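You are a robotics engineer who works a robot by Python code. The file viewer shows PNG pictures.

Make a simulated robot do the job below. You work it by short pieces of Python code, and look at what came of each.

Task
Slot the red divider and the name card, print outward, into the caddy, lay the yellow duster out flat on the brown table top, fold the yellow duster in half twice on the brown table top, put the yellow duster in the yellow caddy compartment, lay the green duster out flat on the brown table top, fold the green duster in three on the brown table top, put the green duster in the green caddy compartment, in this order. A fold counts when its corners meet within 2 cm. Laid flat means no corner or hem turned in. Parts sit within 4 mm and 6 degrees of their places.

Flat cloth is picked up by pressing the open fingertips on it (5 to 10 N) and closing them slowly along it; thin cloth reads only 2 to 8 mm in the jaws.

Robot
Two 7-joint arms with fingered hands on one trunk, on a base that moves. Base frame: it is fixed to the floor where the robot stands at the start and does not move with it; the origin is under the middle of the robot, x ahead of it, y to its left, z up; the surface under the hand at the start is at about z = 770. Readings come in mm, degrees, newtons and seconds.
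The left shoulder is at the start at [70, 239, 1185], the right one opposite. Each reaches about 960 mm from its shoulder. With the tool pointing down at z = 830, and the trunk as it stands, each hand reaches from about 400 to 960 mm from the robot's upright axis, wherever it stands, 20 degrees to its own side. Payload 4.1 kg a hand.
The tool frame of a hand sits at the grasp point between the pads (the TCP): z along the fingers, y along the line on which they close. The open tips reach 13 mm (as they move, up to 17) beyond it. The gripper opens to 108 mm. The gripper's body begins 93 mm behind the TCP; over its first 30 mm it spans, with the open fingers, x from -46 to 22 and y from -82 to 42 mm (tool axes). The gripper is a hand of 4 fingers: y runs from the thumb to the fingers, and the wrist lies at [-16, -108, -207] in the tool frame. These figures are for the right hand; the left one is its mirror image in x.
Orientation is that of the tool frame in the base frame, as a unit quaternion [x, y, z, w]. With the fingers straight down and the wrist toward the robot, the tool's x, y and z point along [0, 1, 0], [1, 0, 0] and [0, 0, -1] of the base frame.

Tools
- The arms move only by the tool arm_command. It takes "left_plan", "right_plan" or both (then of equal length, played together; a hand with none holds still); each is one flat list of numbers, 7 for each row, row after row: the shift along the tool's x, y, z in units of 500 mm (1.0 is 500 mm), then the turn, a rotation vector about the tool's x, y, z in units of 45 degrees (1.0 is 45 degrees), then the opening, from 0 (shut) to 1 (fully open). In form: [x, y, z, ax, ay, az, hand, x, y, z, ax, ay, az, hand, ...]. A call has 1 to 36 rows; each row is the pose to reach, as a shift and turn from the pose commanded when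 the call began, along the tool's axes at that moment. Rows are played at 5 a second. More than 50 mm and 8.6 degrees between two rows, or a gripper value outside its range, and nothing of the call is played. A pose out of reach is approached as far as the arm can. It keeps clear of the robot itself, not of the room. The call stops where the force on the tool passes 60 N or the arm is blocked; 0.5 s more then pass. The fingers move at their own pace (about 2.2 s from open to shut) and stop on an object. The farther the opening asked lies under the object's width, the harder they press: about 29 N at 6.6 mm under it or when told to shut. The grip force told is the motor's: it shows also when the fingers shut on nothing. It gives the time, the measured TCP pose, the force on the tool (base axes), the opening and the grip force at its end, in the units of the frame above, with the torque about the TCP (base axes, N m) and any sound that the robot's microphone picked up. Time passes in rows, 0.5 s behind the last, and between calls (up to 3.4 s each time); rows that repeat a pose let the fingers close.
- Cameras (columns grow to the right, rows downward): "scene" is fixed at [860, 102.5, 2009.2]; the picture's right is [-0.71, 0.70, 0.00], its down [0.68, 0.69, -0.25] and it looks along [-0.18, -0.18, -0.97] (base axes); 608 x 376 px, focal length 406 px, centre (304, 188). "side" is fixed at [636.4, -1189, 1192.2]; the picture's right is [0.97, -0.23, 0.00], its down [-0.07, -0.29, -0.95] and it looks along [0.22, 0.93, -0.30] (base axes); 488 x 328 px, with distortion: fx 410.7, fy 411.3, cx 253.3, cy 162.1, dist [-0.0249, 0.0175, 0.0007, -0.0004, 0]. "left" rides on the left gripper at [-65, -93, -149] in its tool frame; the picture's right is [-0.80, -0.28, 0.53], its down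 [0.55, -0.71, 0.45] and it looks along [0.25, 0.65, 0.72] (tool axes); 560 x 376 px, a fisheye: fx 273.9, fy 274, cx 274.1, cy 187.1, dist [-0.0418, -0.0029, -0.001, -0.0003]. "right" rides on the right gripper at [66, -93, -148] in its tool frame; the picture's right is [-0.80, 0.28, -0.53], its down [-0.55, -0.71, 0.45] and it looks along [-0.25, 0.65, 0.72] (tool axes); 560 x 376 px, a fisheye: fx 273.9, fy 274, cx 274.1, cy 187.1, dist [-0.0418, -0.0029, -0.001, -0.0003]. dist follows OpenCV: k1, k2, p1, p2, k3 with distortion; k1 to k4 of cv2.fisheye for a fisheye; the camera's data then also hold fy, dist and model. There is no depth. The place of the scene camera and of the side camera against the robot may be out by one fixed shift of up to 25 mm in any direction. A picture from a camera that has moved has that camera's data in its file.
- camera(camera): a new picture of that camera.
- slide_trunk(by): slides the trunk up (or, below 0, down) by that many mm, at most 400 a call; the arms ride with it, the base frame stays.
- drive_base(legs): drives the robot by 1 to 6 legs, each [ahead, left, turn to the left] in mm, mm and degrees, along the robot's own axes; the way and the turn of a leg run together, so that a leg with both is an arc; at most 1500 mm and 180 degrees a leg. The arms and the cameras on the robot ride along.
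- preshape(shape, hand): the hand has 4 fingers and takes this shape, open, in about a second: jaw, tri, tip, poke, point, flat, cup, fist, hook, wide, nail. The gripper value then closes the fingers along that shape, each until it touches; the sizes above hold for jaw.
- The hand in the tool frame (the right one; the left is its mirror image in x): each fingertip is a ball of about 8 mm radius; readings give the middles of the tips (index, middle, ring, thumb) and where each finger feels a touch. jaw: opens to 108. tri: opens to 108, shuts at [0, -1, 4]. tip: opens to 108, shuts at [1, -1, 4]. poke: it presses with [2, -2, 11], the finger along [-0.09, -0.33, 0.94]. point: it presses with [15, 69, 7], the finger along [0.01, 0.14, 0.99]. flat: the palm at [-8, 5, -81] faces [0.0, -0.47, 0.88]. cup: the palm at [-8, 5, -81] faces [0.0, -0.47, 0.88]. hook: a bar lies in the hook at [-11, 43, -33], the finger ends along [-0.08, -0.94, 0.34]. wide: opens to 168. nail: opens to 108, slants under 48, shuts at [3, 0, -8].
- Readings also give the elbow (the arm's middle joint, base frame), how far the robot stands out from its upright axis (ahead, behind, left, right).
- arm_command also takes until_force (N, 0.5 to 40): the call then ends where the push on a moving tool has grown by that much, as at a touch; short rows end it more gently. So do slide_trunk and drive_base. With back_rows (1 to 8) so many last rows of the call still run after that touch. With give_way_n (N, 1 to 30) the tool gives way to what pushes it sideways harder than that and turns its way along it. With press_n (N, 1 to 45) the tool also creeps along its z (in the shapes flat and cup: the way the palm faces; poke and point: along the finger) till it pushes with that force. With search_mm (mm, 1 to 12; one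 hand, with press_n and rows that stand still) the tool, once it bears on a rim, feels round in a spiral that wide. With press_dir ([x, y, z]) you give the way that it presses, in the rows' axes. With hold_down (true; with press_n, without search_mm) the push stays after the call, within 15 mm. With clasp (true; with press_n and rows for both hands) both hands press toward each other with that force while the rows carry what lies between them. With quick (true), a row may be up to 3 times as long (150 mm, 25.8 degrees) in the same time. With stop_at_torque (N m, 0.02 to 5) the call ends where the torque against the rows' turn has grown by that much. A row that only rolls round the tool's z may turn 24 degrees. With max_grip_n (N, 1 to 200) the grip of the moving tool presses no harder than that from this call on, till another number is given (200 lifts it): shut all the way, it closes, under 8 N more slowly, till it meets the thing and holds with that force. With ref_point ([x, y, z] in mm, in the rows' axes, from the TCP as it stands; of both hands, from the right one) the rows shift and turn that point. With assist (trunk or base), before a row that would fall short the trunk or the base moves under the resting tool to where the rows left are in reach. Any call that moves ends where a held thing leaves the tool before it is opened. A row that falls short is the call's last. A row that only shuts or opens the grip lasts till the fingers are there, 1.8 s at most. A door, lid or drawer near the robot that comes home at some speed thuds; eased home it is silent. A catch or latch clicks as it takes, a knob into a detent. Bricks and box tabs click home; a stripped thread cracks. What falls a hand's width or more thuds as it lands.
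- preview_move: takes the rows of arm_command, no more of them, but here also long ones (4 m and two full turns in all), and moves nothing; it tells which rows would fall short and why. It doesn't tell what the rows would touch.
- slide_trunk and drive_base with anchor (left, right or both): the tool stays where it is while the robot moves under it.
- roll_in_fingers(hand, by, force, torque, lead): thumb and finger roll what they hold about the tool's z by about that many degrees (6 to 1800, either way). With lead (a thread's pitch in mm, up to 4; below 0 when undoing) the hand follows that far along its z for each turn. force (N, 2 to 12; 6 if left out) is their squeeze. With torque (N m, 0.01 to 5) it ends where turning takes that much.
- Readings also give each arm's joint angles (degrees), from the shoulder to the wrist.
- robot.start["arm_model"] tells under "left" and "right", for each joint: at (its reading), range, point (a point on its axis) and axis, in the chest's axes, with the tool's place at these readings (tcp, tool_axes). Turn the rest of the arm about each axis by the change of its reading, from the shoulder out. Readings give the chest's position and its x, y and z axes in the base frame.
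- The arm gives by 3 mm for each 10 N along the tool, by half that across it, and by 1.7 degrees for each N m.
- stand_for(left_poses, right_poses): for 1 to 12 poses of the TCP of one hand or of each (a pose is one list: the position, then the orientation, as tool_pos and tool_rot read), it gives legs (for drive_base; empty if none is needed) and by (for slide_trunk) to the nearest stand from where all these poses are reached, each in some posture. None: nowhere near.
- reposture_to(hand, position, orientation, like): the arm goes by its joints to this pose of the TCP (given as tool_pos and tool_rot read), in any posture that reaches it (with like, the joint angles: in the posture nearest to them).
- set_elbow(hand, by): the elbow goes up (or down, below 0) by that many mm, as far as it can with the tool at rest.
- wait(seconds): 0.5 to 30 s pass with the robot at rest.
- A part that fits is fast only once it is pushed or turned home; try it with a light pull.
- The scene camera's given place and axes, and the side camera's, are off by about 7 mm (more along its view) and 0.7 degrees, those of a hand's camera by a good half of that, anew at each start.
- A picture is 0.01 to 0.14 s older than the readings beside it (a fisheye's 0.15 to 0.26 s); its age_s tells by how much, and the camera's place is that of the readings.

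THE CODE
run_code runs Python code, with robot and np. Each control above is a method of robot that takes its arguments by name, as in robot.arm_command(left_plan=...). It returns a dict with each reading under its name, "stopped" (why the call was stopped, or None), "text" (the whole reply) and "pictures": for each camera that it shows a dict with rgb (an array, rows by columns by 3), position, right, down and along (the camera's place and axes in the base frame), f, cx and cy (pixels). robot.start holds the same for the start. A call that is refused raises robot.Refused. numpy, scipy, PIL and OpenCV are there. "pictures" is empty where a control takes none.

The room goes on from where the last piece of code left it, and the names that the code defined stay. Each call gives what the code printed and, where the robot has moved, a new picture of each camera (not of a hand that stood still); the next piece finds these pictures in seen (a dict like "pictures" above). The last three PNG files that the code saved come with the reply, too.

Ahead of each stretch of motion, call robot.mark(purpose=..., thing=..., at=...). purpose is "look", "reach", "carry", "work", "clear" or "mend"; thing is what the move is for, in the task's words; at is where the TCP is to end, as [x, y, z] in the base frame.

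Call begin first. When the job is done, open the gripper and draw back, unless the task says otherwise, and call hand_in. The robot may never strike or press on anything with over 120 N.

Request:
begin()

```text
The code runs in /workdir/runs/start0.
t: 0.0
left_tool_pos: [471.9, 417.0, 1107.7]
left_tool_rot: [0.707, 0.707, 0.0, 0.0]
left_contact_force: [0.1, 0.0, -0.1]
left_moment: [0.01, 0.0, 0.02]
left_width: 107.8
left_grip_force: 0.1
left_shape: jaw
left_fingertips: [[-9.0, 60.8, 3.8], [9.5, 61.2, 4.5], [28.2, 61.8, -0.4], [6.7, -60.9, 2.0]]
left_joint angles: [-0.3, 95.8, 21.7, 116.6, -92.9, 73.9, -150.2]
left_elbow: [98.3, 619.7, 1236.8]
right_tool_pos: [486.3, -442.4, 1077.8]
right_tool_rot: [0.706, 0.708, -0.001, -0.001]
right_contact_force: [0.8, 0.6, 0.1]
right_moment: [0.0, 0.0, 0.0]
right_width: 107.6
right_grip_force: 0.0
right_shape: jaw
right_fingertips: [[8.7, 61.4, 3.6], [-10.2, 62.4, 4.6], [-27.5, 61.6, -0.1], [-6.5, -61.0, 1.8]]
right_joint angles: [-2.1, 146.7, -28.9, 134.0, 48.7, -4.9, 88.0]
right_elbow: [104.7, -462.6, 1493.9]
trunk travel left (down, up): [-692.0, 248.0]
robot x, y, heading: [-2.2, -4.1, 0.0]
stands out: [568.0, 289.0, 692.0, 541.0]
chest position: [3.7, 0.3, 1184.8]
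chest axes: [[1.0, 0.0, -0.0022], [0.0, 1.0, -0.0004], [0.0022, 0.0004, 1.0]]
at 0 s; pictures: scene, right, left, side
```

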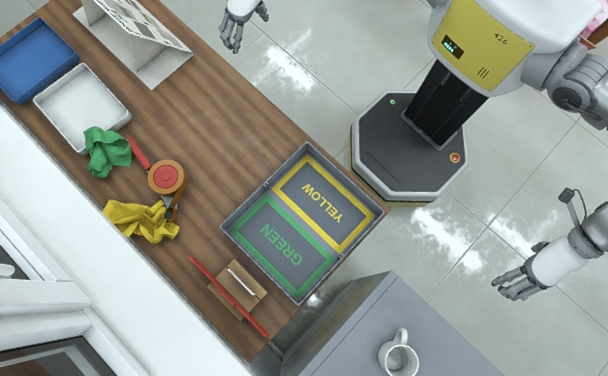

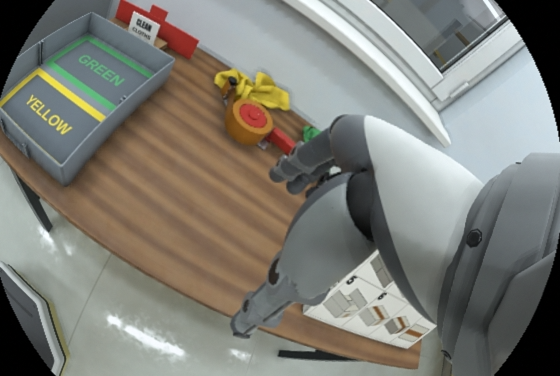

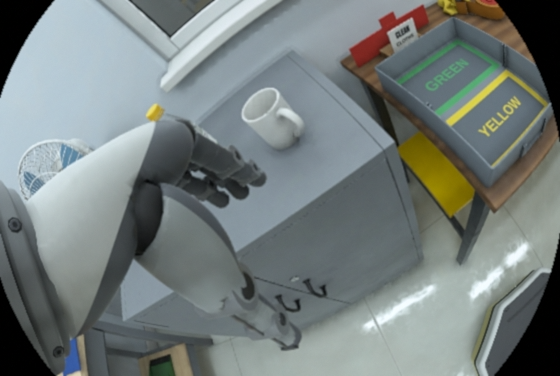

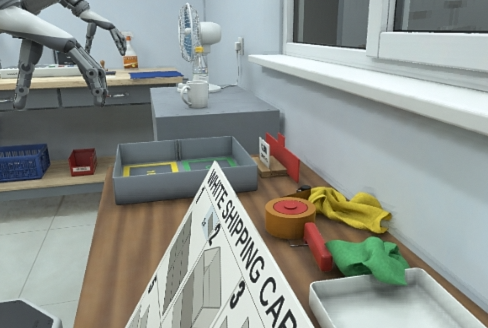

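```python
import numpy as np, cv2, os
from PIL import Image
print(os.getcwd())
print(robot.start.keys())
P=robot.start['pictures']
for k,v in P.items():
    print(k,{a:(b if a!='rgb' else b.shape) for a,b in v.items()})
print(robot.start['arm_model'])
def up(img,name,box=None,s=3):
    if box is not None:
        x0,y0,x1,y1=box
        img=img[y0:y1,x0:x1]
    im=cv2.resize(img,None,fx=s,fy=s,interpolation=cv2.INTER_CUBIC)
    Image.fromarray(im).save(name)
up(P['scene']['rgb'],'scene.png',s=3)
up(P['side']['rgb'],'side.png',s=3)
up(P['right']['rgb'],'right.png',s=3)
```

```text
/workdir/runs/start0
dict_keys(['stopped', 'text', 't', 'left_tool_pos', 'left_tool_rot', 'left_contact_force', 'left_moment', 'left_width', 'left_grip_force', 'left_shape', 'left_fingertips', 'left_joint angles', 'left_elbow', 'right_tool_pos', 'right_tool_rot', 'right_contact_force', 'right_moment', 'right_width', 'right_grip_force', 'right_shape', 'right_fingertips', 'right_joint angles', 'right_elbow', 'trunk travel left (down, up)', 'robot x, y, heading', 'stands out', 'chest position', 'chest axes', 'pictures', 'arm_model'])
scene {'position': array([ 860. ,  102.5, 2009.2]), 'right': array([-0.715 ,  0.6991,  0.    ]), 'down': array([ 0.6765,  0.6919, -0.2522]), 'along': array([-0.1763, -0.1803, -0.9677]), 'f': 406.0, 'cx': 304.0, 'cy': 188.0, 'age_s': 0.041, 'rgb': (376, 608, 3)}
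right {'position': array([ 394.8, -376.4, 1226.6]), 'right': array([ 0.2843, -0.7971,  0.5328]), 'down': array([-0.7061, -0.55  , -0.4461]), 'along': array([ 0.6486, -0.2494, -0.7191]), 'f': 273.9, 'cx': 274.1, 'cy': 187.1, 'fy': 274.0, 'dist': array([-0.0418, -0.0029, -0.001 , -0.0003]), 'model': 'fisheye', 'age_s': 0.188, 'rgb': (376, 560, 3)}
left {'position': array([ 378.9,  349.6, 1257.3]), 'right': array([-0.2835, -0.7977, -0.5322]), 'down': array([-0.7065,  0.549 , -0.4465]), 'along': array([ 0.6483,  0.2495, -0.7192]), 'f': 273.9, 'cx': 274.1, 'cy': 187.1, 'fy': 274.0, 'dist': array([-0.0418, -0.0029, -0.001 , -0.0003]), 'model': 'fisheye', 'age_s': 0.172, 'rgb': (376, 560, 3)}
side {'position': array([  636.4, -1189. ,  1192.2]), 'right': array([ 0.9732, -0.2299,  0.    ]), 'down': array([-0.0696, -0.2947, -0.9531]), 'along': array([ 0.2191,  0.9275, -0.3028]), 'f': 410.7, 'cx': 253.3, 'cy': 162.1, 'fy': 411.3, 'dist': array([-0.0249,  0.0175,  0.0007, -0.0004,  0.    ]), 'model': 'radial', 'age_s': 0.032, 'rgb': (328, 488, 3)}
{'left': {'at': [-0.25, 95.75, 21.73, 116.63, -92.93, 73.89, -150.18], 'range': [[-66.0, 170.0], [-23.0, 147.0], [-147.0, 147.0], [2.0, 144.0], [-164.0, 164.0], [-115.0, 115.0], [-172.0, 172.0]], 'point': [[67.4, 165.2, 0.5], [67.3, 238.7, 0.5], [67.2, 353.0, 12.1], [96.2, 618.5, 50.6], [197.2, 595.6, 88.5], [358.0, 431.7, 132.3], [391.3, 431.7, 88.5]], 'axis': [[0.0006, -0.9552, -0.2959], [1.0, 0.0013, -0.0021], [0.0011, -0.9949, -0.1007], [0.3682, 0.094, -0.925], [-0.8316, 0.4782, -0.2825], [0.3964, 0.8672, 0.3012], [-0.6045, -0.0004, 0.7966]], 'slides': [False, False, False, False, False, False, False], 'tcp': [466.9, 415.6, -74.3], 'tool_axes': [[0.0002, 1.0, 0.0007], [1.0, -0.0003, 0.0033], [0.0033, 0.0007, -1.0]]}, 'right': {'at': [-2.13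, 146.67, -28.92, 134.03, 48.74, -4.86, 88.02], 'range': [[-66.0, 170.0], [-23.0, 147.0], [-147.0, 147.0], [2.0, 144.0], [-164.0, 164.0], [-115.0, 115.0], [-172.0, 172.0]], 'point': [[67.4, -166.2, 0.4], [66.6, -239.7, 0.4], [69.1, -302.9, 96.3], [102.2, -463.4, 310.7], [185.4, -475.9, 239.5], [372.9, -459.1, 101.0], [406.1, -459.1, 57.1]], 'axis': [[-0.0006, -0.9555, 0.2951], [-0.9994, 0.011, 0.0334], [0.0219, -0.55, 0.8349], [0.5074, 0.7256, 0.4647], [0.6042, 0.0849, -0.7923], [0.7965, -0.0347, 0.6036], [0.604, 0.0002, -0.797]], 'slides': [False, False, False, False, False, False, False], 'tcp': [481.7, -442.9, -105.7], 'tool_axes': [[0.0, 1.0, 0.0003], [1.0, 0.0, 0.0027], [0.0027, 0.0003, -1.0]]}}
at 0 s; pictures: scene.png, side.png, right.png
```

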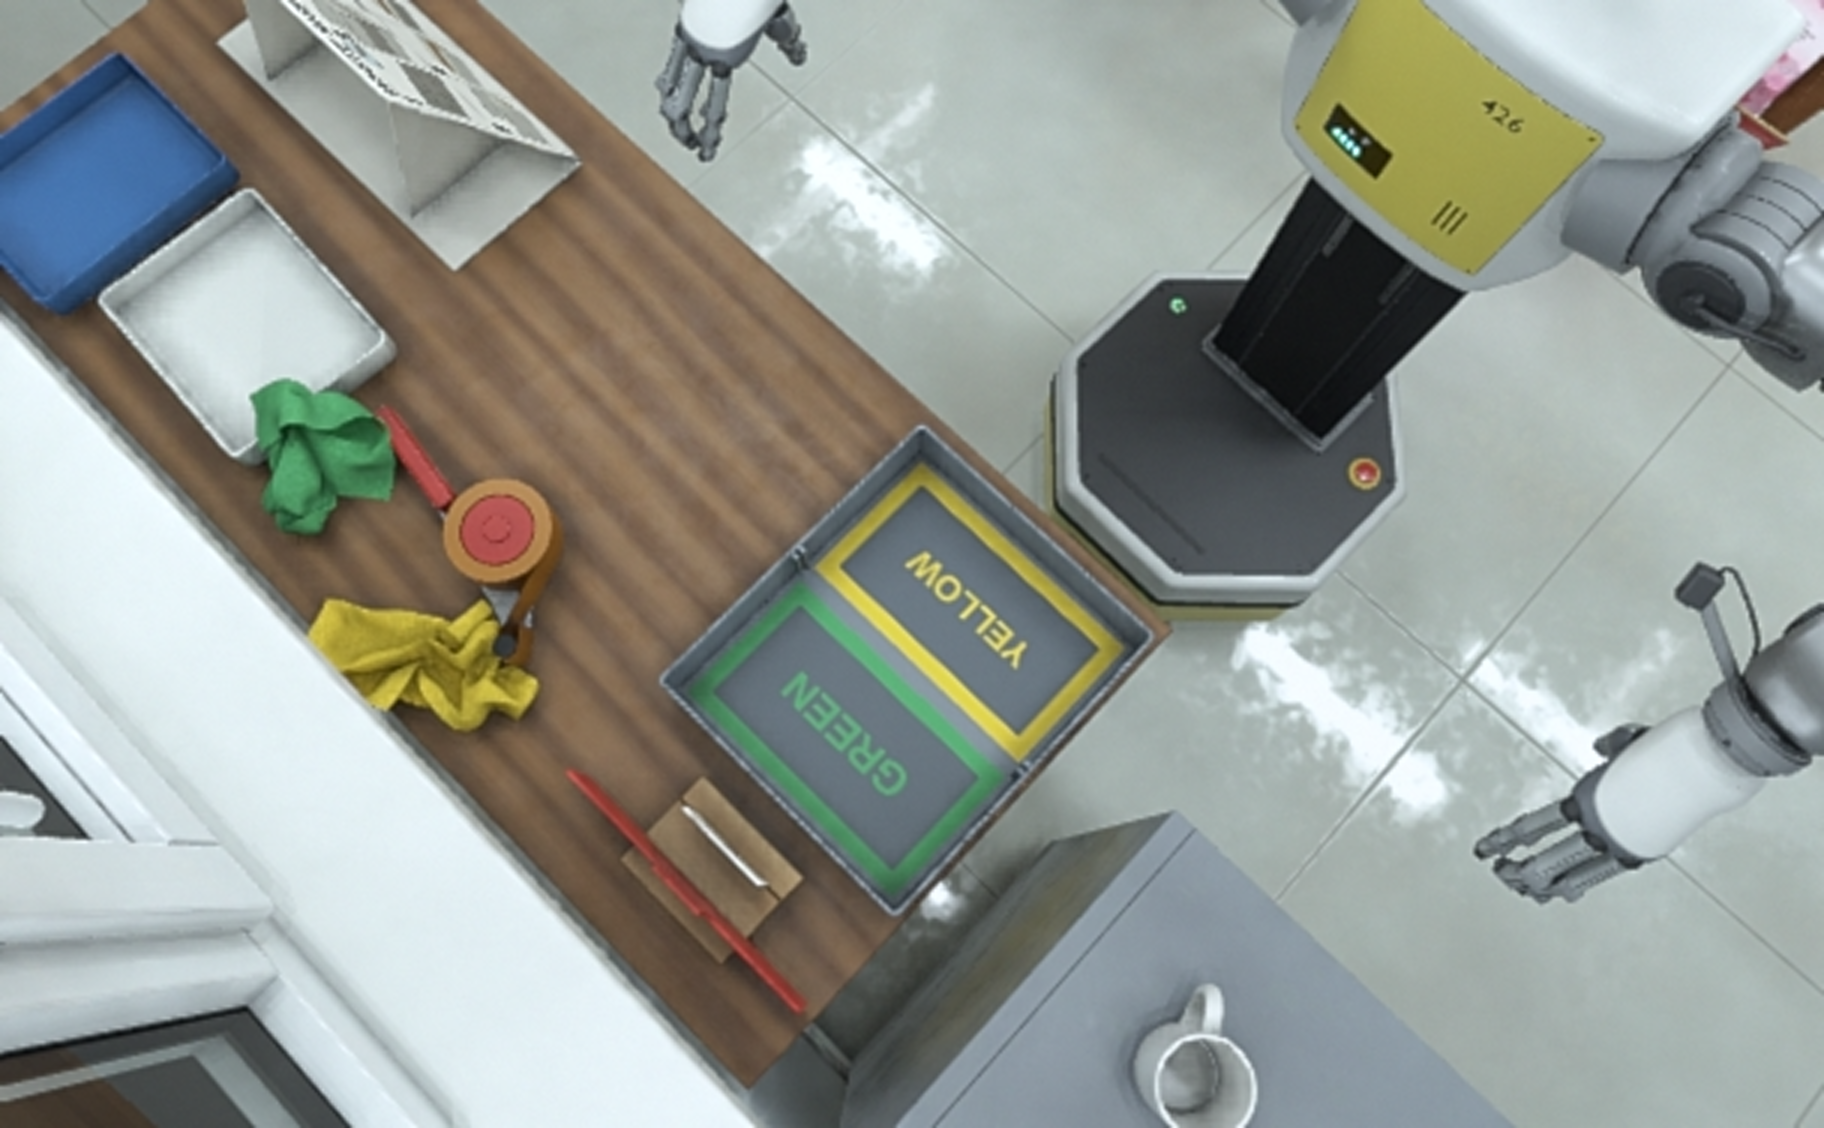

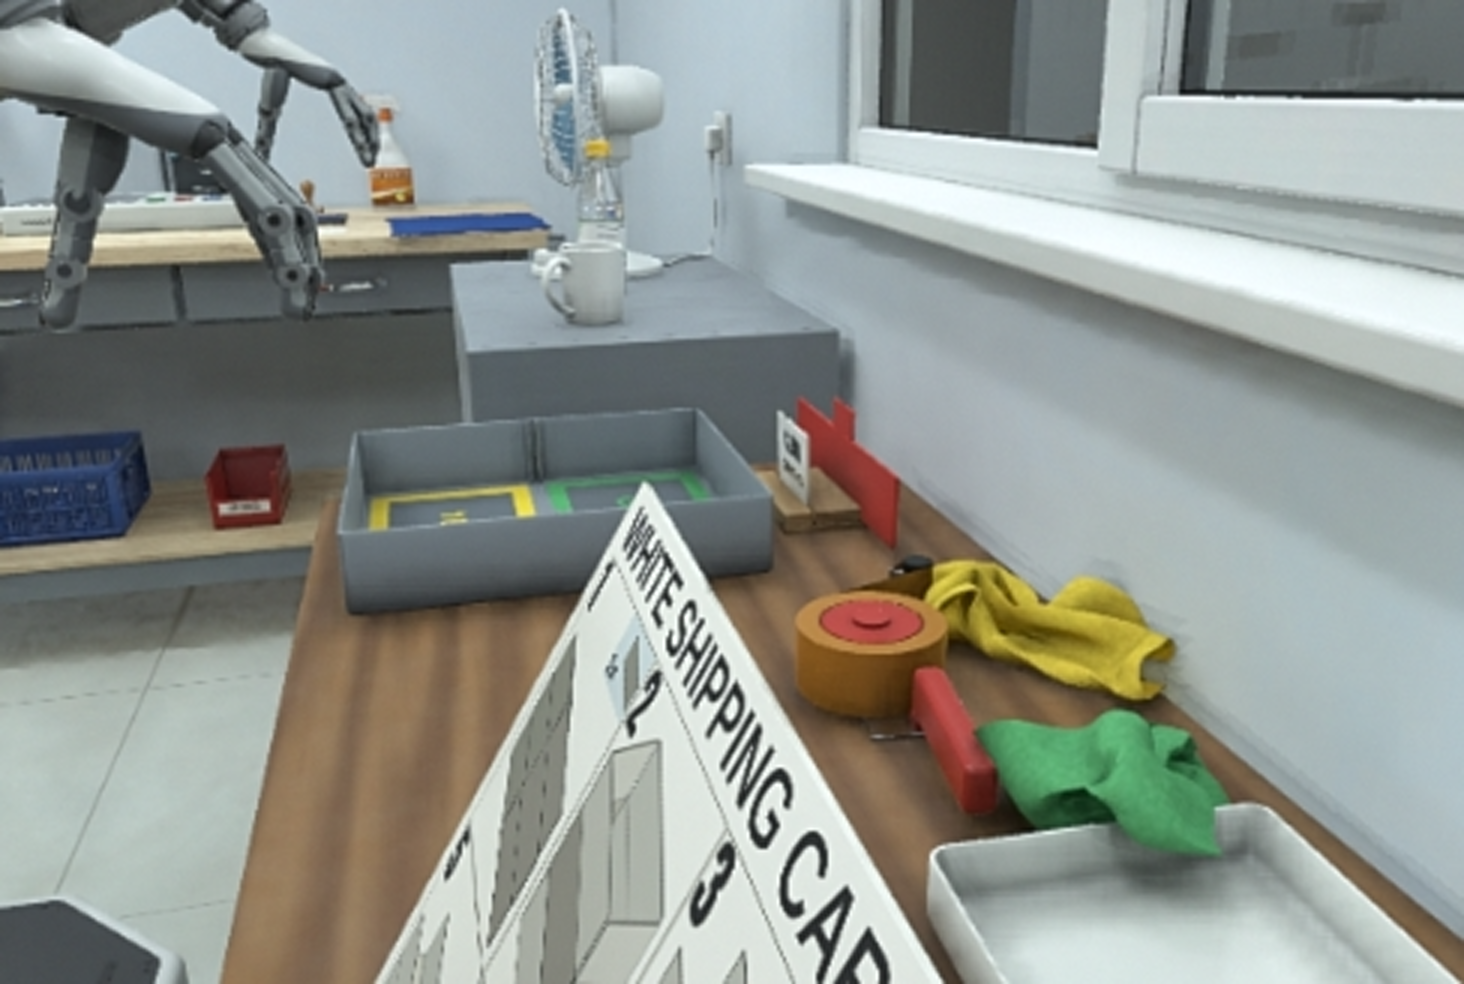

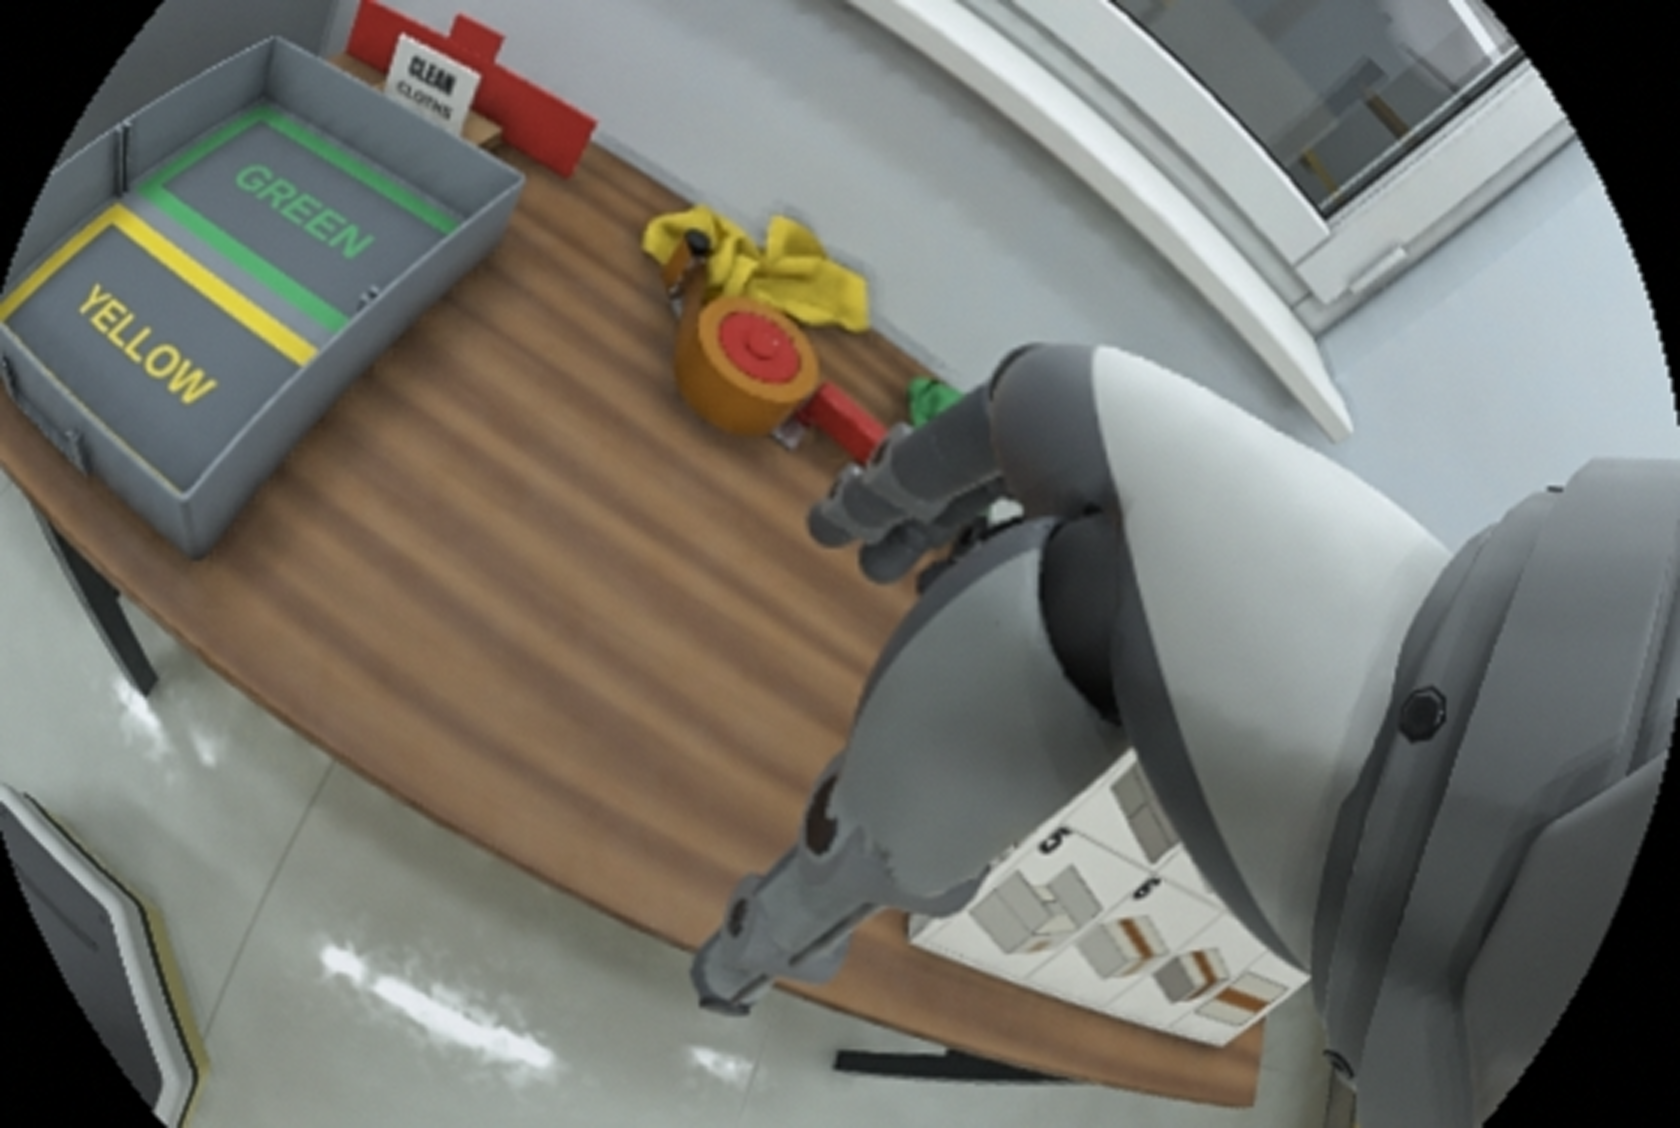

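```python
from scipy.spatial.transform import Rotation as Rot
def camR(c): return np.stack([c['right'],c['down'],c['along']],1)
def Kmat(c): return np.array([[c['f'],0,c['cx']],[0,c.get('fy',c['f']),c['cy']],[0,0,1.]])
def ray(c,u,v):
    p=np.array([[[u,v]]],float)
    m=c.get('model')
    if m=='fisheye':
        x=(u-c['cx'])/c['f']; y=(v-c['cy'])/c['fy']
        td=np.hypot(x,y); k=c['dist']; t=td
        for i in range(30):
            f=t*(1+k[0]*t**2+k[1]*t**4+k[2]*t**6+k[3]*t**8)-td
            df=1+3*k[0]*t**2+5*k[1]*t**4+7*k[2]*t**6+9*k[3]*t**8
            t-=f/df
        d=np.array([np.sin(t)*x/max(td,1e-9),np.sin(t)*y/max(td,1e-9),np.cos(t)])
    elif m=='radial':
        q=cv2.undistortPoints(p,Kmat(c),np.array(c['dist']))[0,0]; d=np.array([q[0],q[1],1])
    else:
        d=np.array([(u-c['cx'])/c['f'],(v-c['cy'])/c['f'],1])
    d=camR(c)@d
    return d/np.linalg.norm(d)
def proj(c,X):
    X=np.asarray(X,float); sh=X.shape[:-1]
    q=(X.reshape(-1,3)-c['position'])@camR(c)
    m=c.get('model')
    if m=='fisheye':
        r=np.hypot(q[:,0],q[:,1]); t=np.arctan2(r,q[:,2]); k=c['dist']
        td=t*(1+k[0]*t**2+k[1]*t**4+k[2]*t**6+k[3]*t**8)
        u=c['cx']+c['f']*td*q[:,0]/np.maximum(r,1e-9); v=c['cy']+c['fy']*td*q[:,1]/np.maximum(r,1e-9)
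    elif m=='radial':
        x=q[:,0]/q[:,2]; y=q[:,1]/q[:,2]; k=c['dist']; r2=x*x+y*y
        s=1+k[0]*r2+k[1]*r2**2+k[4]*r2**3
        u=c['cx']+c['f']*(x*s+2*k[2]*x*y+k[3]*(r2+2*x*x)); v=c['cy']+c['fy']*(y*s+k[2]*(r2+2*y*y)+2*k[3]*x*y)
    else:
        u=c['cx']+c['f']*q[:,0]/q[:,2]; v=c['cy']+c['f']*q[:,1]/q[:,2]
    return np.stack([u,v],-1).reshape(sh+(2,))
def onz(c,u,v,z):
    d=ray(c,u,v); return c['position']+d*(z-c['position'][2])/d[2]
def tri(obs):
    A=np.zeros((3,3)); b=np.zeros(3)
    for c,u,v in obs:
        d=ray(c,u,v); M=np.eye(3)-np.outer(d,d); A+=M; b+=M@c['position']
    X=np.linalg.solve(A,b)
    res=[np.round(proj(c,X)-np.array([u,v]),1) for c,u,v in obs]
    return X,res
def snap(name,n=4):
    ims=[]
    for i in range(n):
        r=robot.camera(camera=name); c=r['pictures'][name]; ims.append(c['rgb'].astype(np.float32))
    c=dict(c); c['rgb']=np.clip(np.mean(ims,0)+.5,0,255).astype(np.uint8); return c
def crop(c,name,box,s=8,grid=10,pts=None,gamma=1.0):
    x0,y0,x1,y1=box
    img=c['rgb'][y0:y1,x0:x1]
    if gamma!=1: img=(255*(img/255.)**gamma).astype(np.uint8)
    im=cv2.resize(img,None,fx=s,fy=s,interpolation=cv2.INTER_CUBIC).copy()
    if grid:
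        for x in range((x0//grid+1)*grid,x1,grid):
            X=int((x-x0+.5)*s); cv2.line(im,(X,0),(X,8),(255,0,255),1); cv2.putText(im,str(x),(X-12,20),0,.4,(255,0,255),1)
            for y in range((y0//grid+1)*grid,y1,grid):
                cv2.circle(im,(X,int((y-y0+.5)*s)),1,(255,0,255),-1)
        for y in range((y0//grid+1)*grid,y1,grid):
            Y=int((y-y0+.5)*s); cv2.line(im,(0,Y),(8,Y),(255,0,255),1); cv2.putText(im,str(y),(10,Y+4),0,.4,(255,0,255),1)
    if pts is not None:
        for p in np.reshape(pts,(-1,2)):
            cv2.drawMarker(im,(int((p[0]-x0+.5)*s),int((p[1]-y0+.5)*s)),(0,255,255),cv2.MARKER_CROSS,10,1)
    Image.fromarray(im).save(name)
def ortho(c,name,xr,yr,z,s=2.,grid=50,pts=None):
    # top view: up = +x, left = +y
    xs=np.arange(xr[1],xr[0],-1/s); ys=np.arange(yr[1],yr[0],-1/s)
    X,Y=np.meshgrid(xs,ys,indexing='ij')
    uv=proj(c,np.stack([X,Y,np.full_like(X,z)],-1)).astype(np.float32)
    im=cv2.remap(c['rgb'],uv[...,0],uv[...,1],cv2.INTER_CUBIC)
    raw=im.copy()
    if grid:
        for x in range(int(np.ceil(xr[0]/grid))*grid,int(xr[1])+1,grid):
            r=int((xr[1]-x)*s); cv2.putText(im,str(x),(2,r+4),0,.4,(255,0,255),1)
            for y in range(int(np.ceil(yr[0]/grid))*grid,int(yr[1])+1,grid):
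                cv2.drawMarker(im,(int((yr[1]-y)*s),r),(255,0,255),cv2.MARKER_CROSS,5,1)
        for y in range(int(np.ceil(yr[0]/grid))*grid,int(yr[1])+1,grid):
            cv2.putText(im,str(y),(int((yr[1]-y)*s)-14,12),0,.4,(255,0,255),1)
    if pts is not None:
        for p in pts: cv2.drawMarker(im,(int((yr[1]-p[1])*s),int((xr[1]-p[0])*s)),(0,255,255),cv2.MARKER_CROSS,12,1)
    if name: Image.fromarray(im).save(name)
    return raw
S0={k:snap(k,6) for k in ['scene','side','left','right']}
ortho(S0['scene'],'o.png',(300,1150),(-1050,350),770,s=1.2)
crop(S0['left'],'l.png',(340,0,560,220),s=6)
crop(S0['right'],'r.png',(0,0,220,200),s=6)
```

```text
at 0 s; pictures: o.png, l.png, r.png
```

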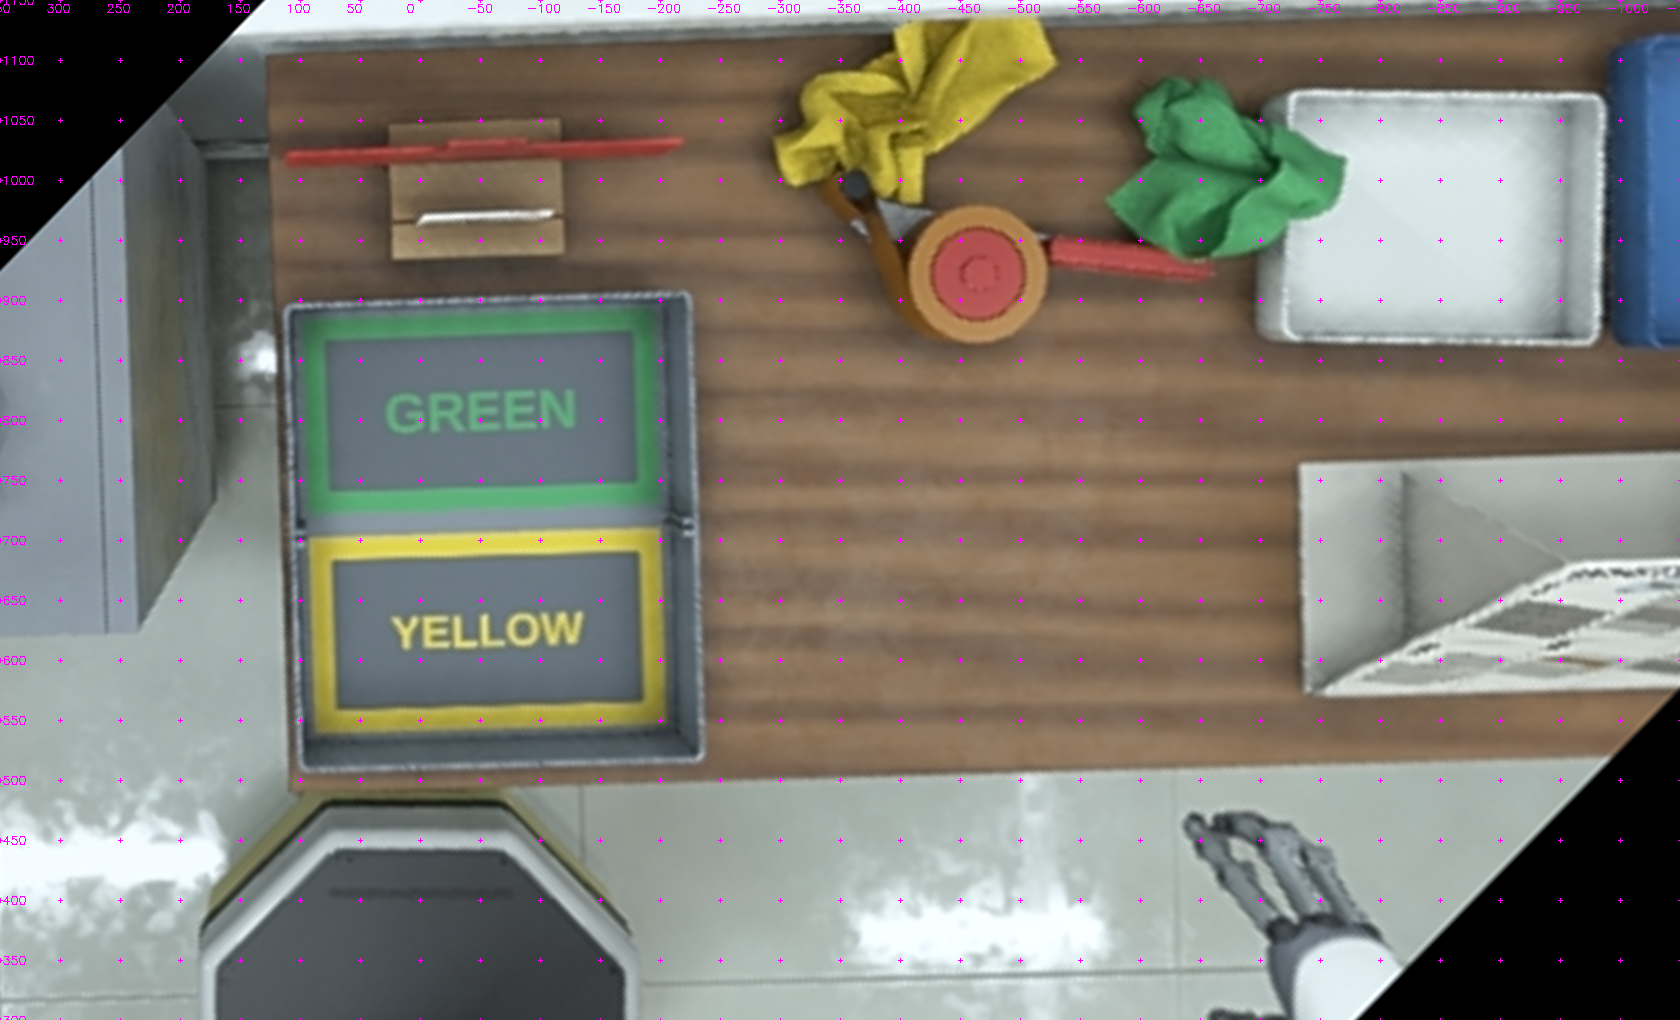

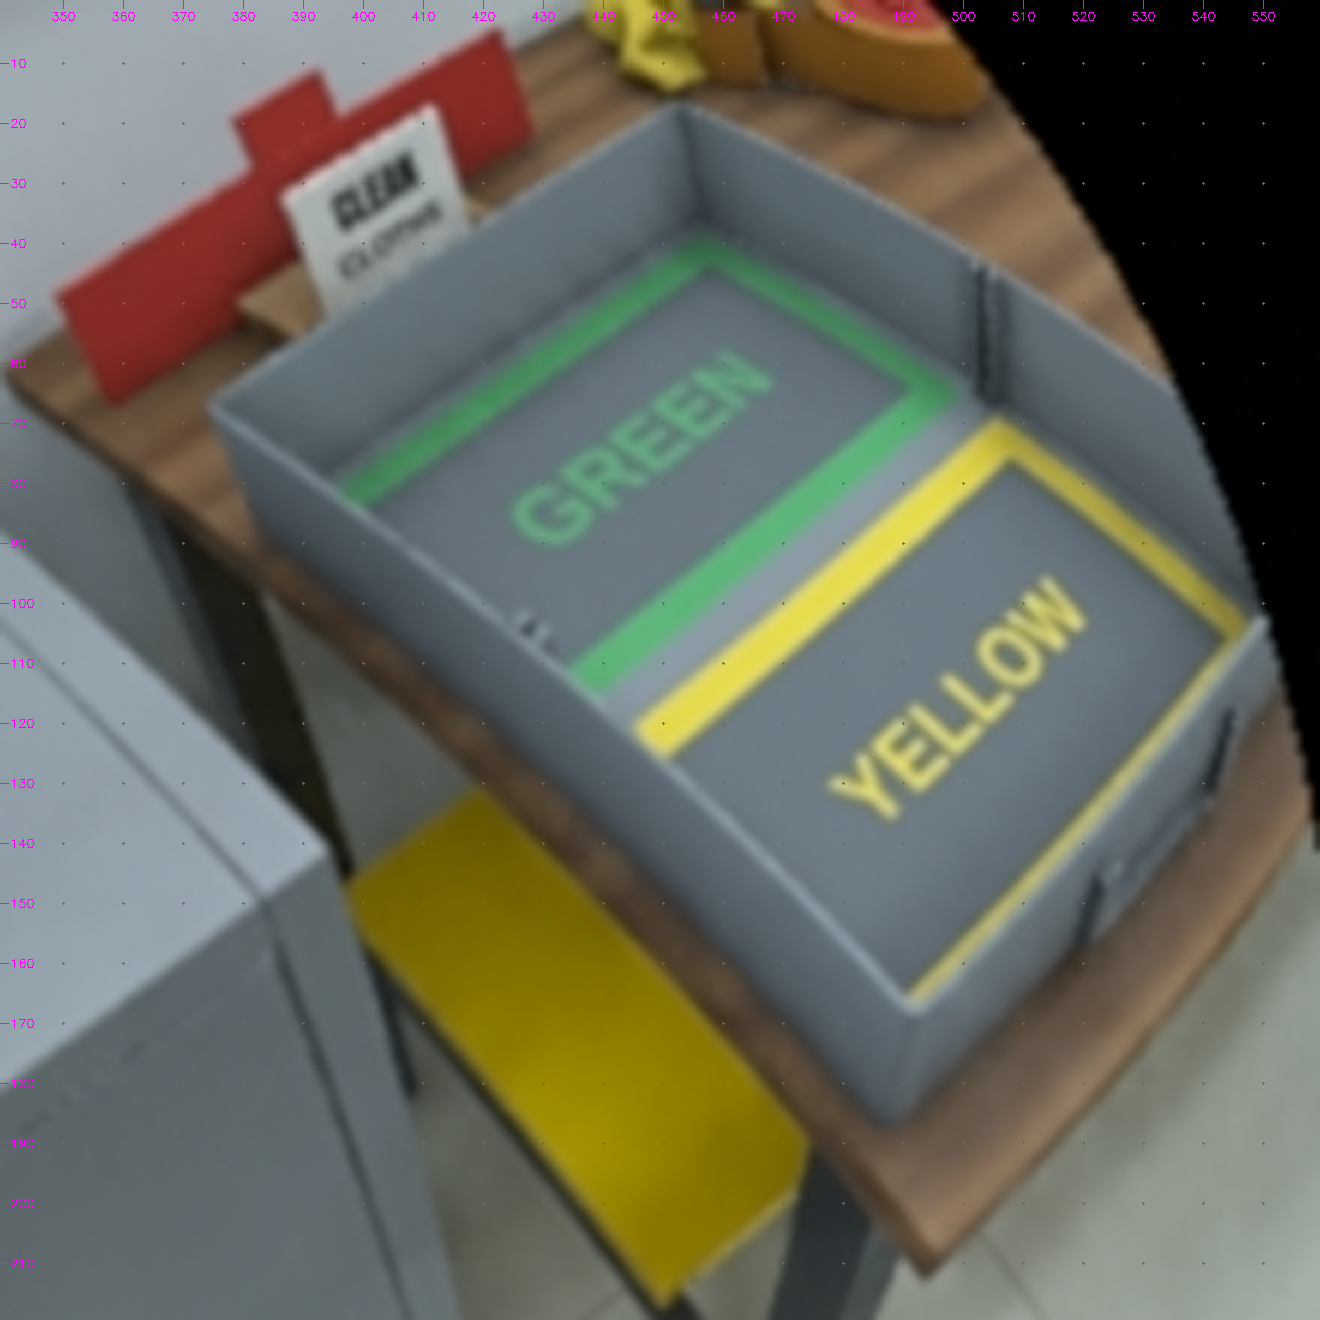

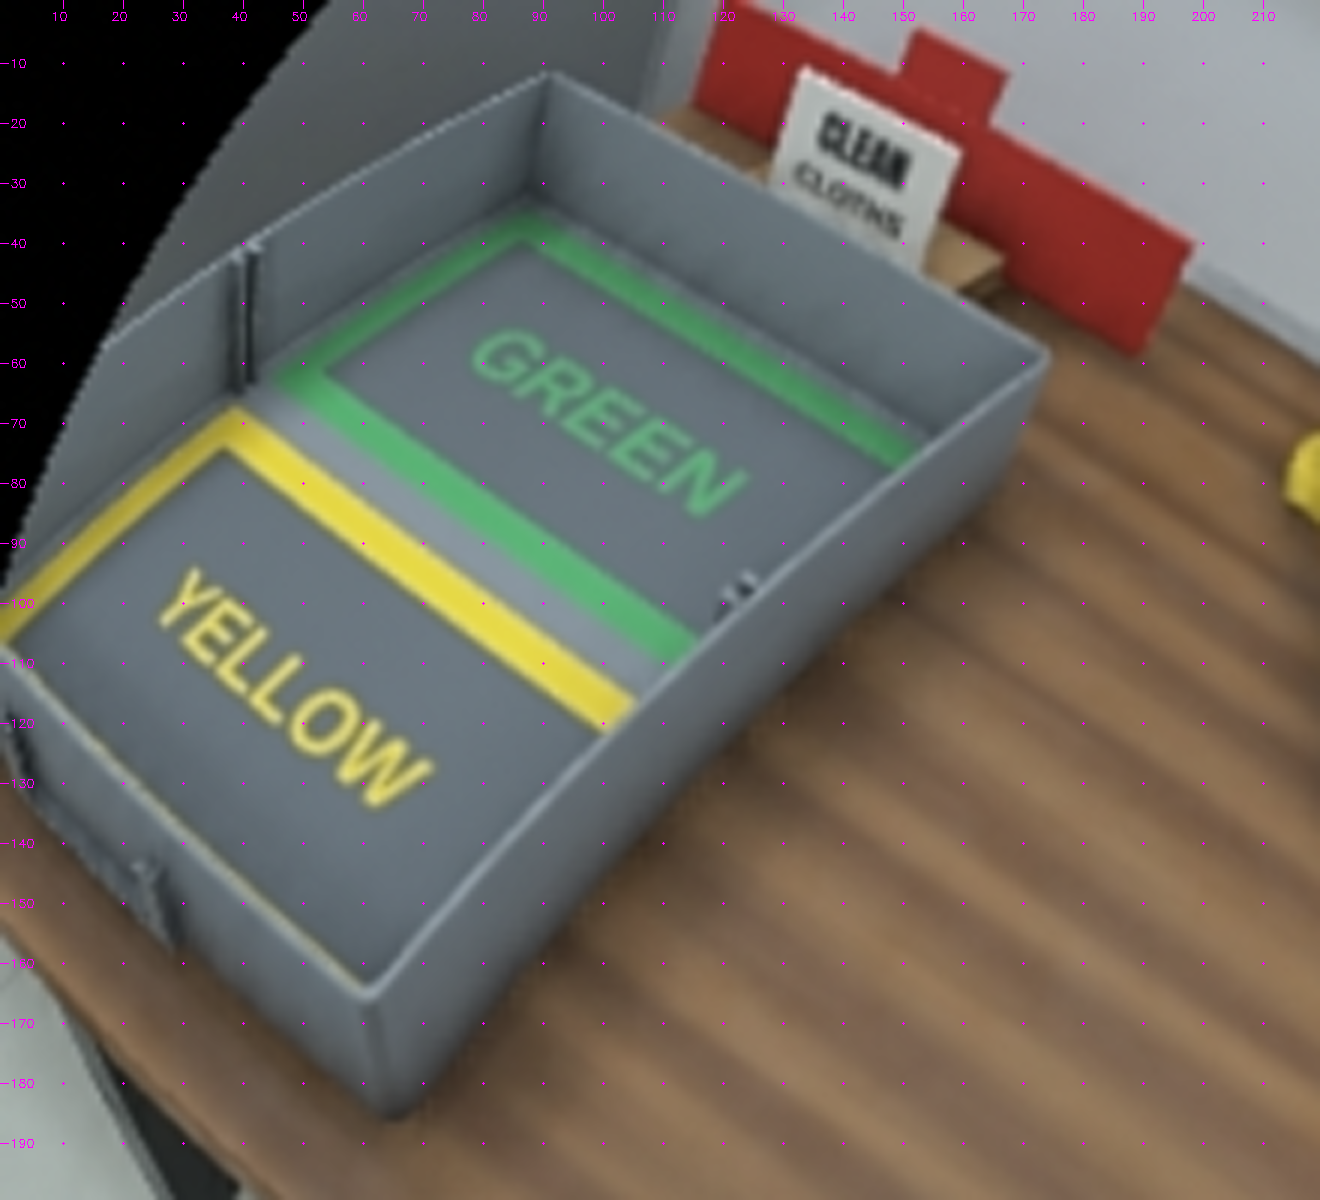

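```python
crop(S0['scene'],'a.png',(210,130,400,315),s=7)
crop(S0['scene'],'b.png',(180,245,290,345),s=12)
crop(S0['side'],'c.png',(100,120,320,215),s=8)
```

```text
at 0 s; pictures: a.png, b.png, c.png
```

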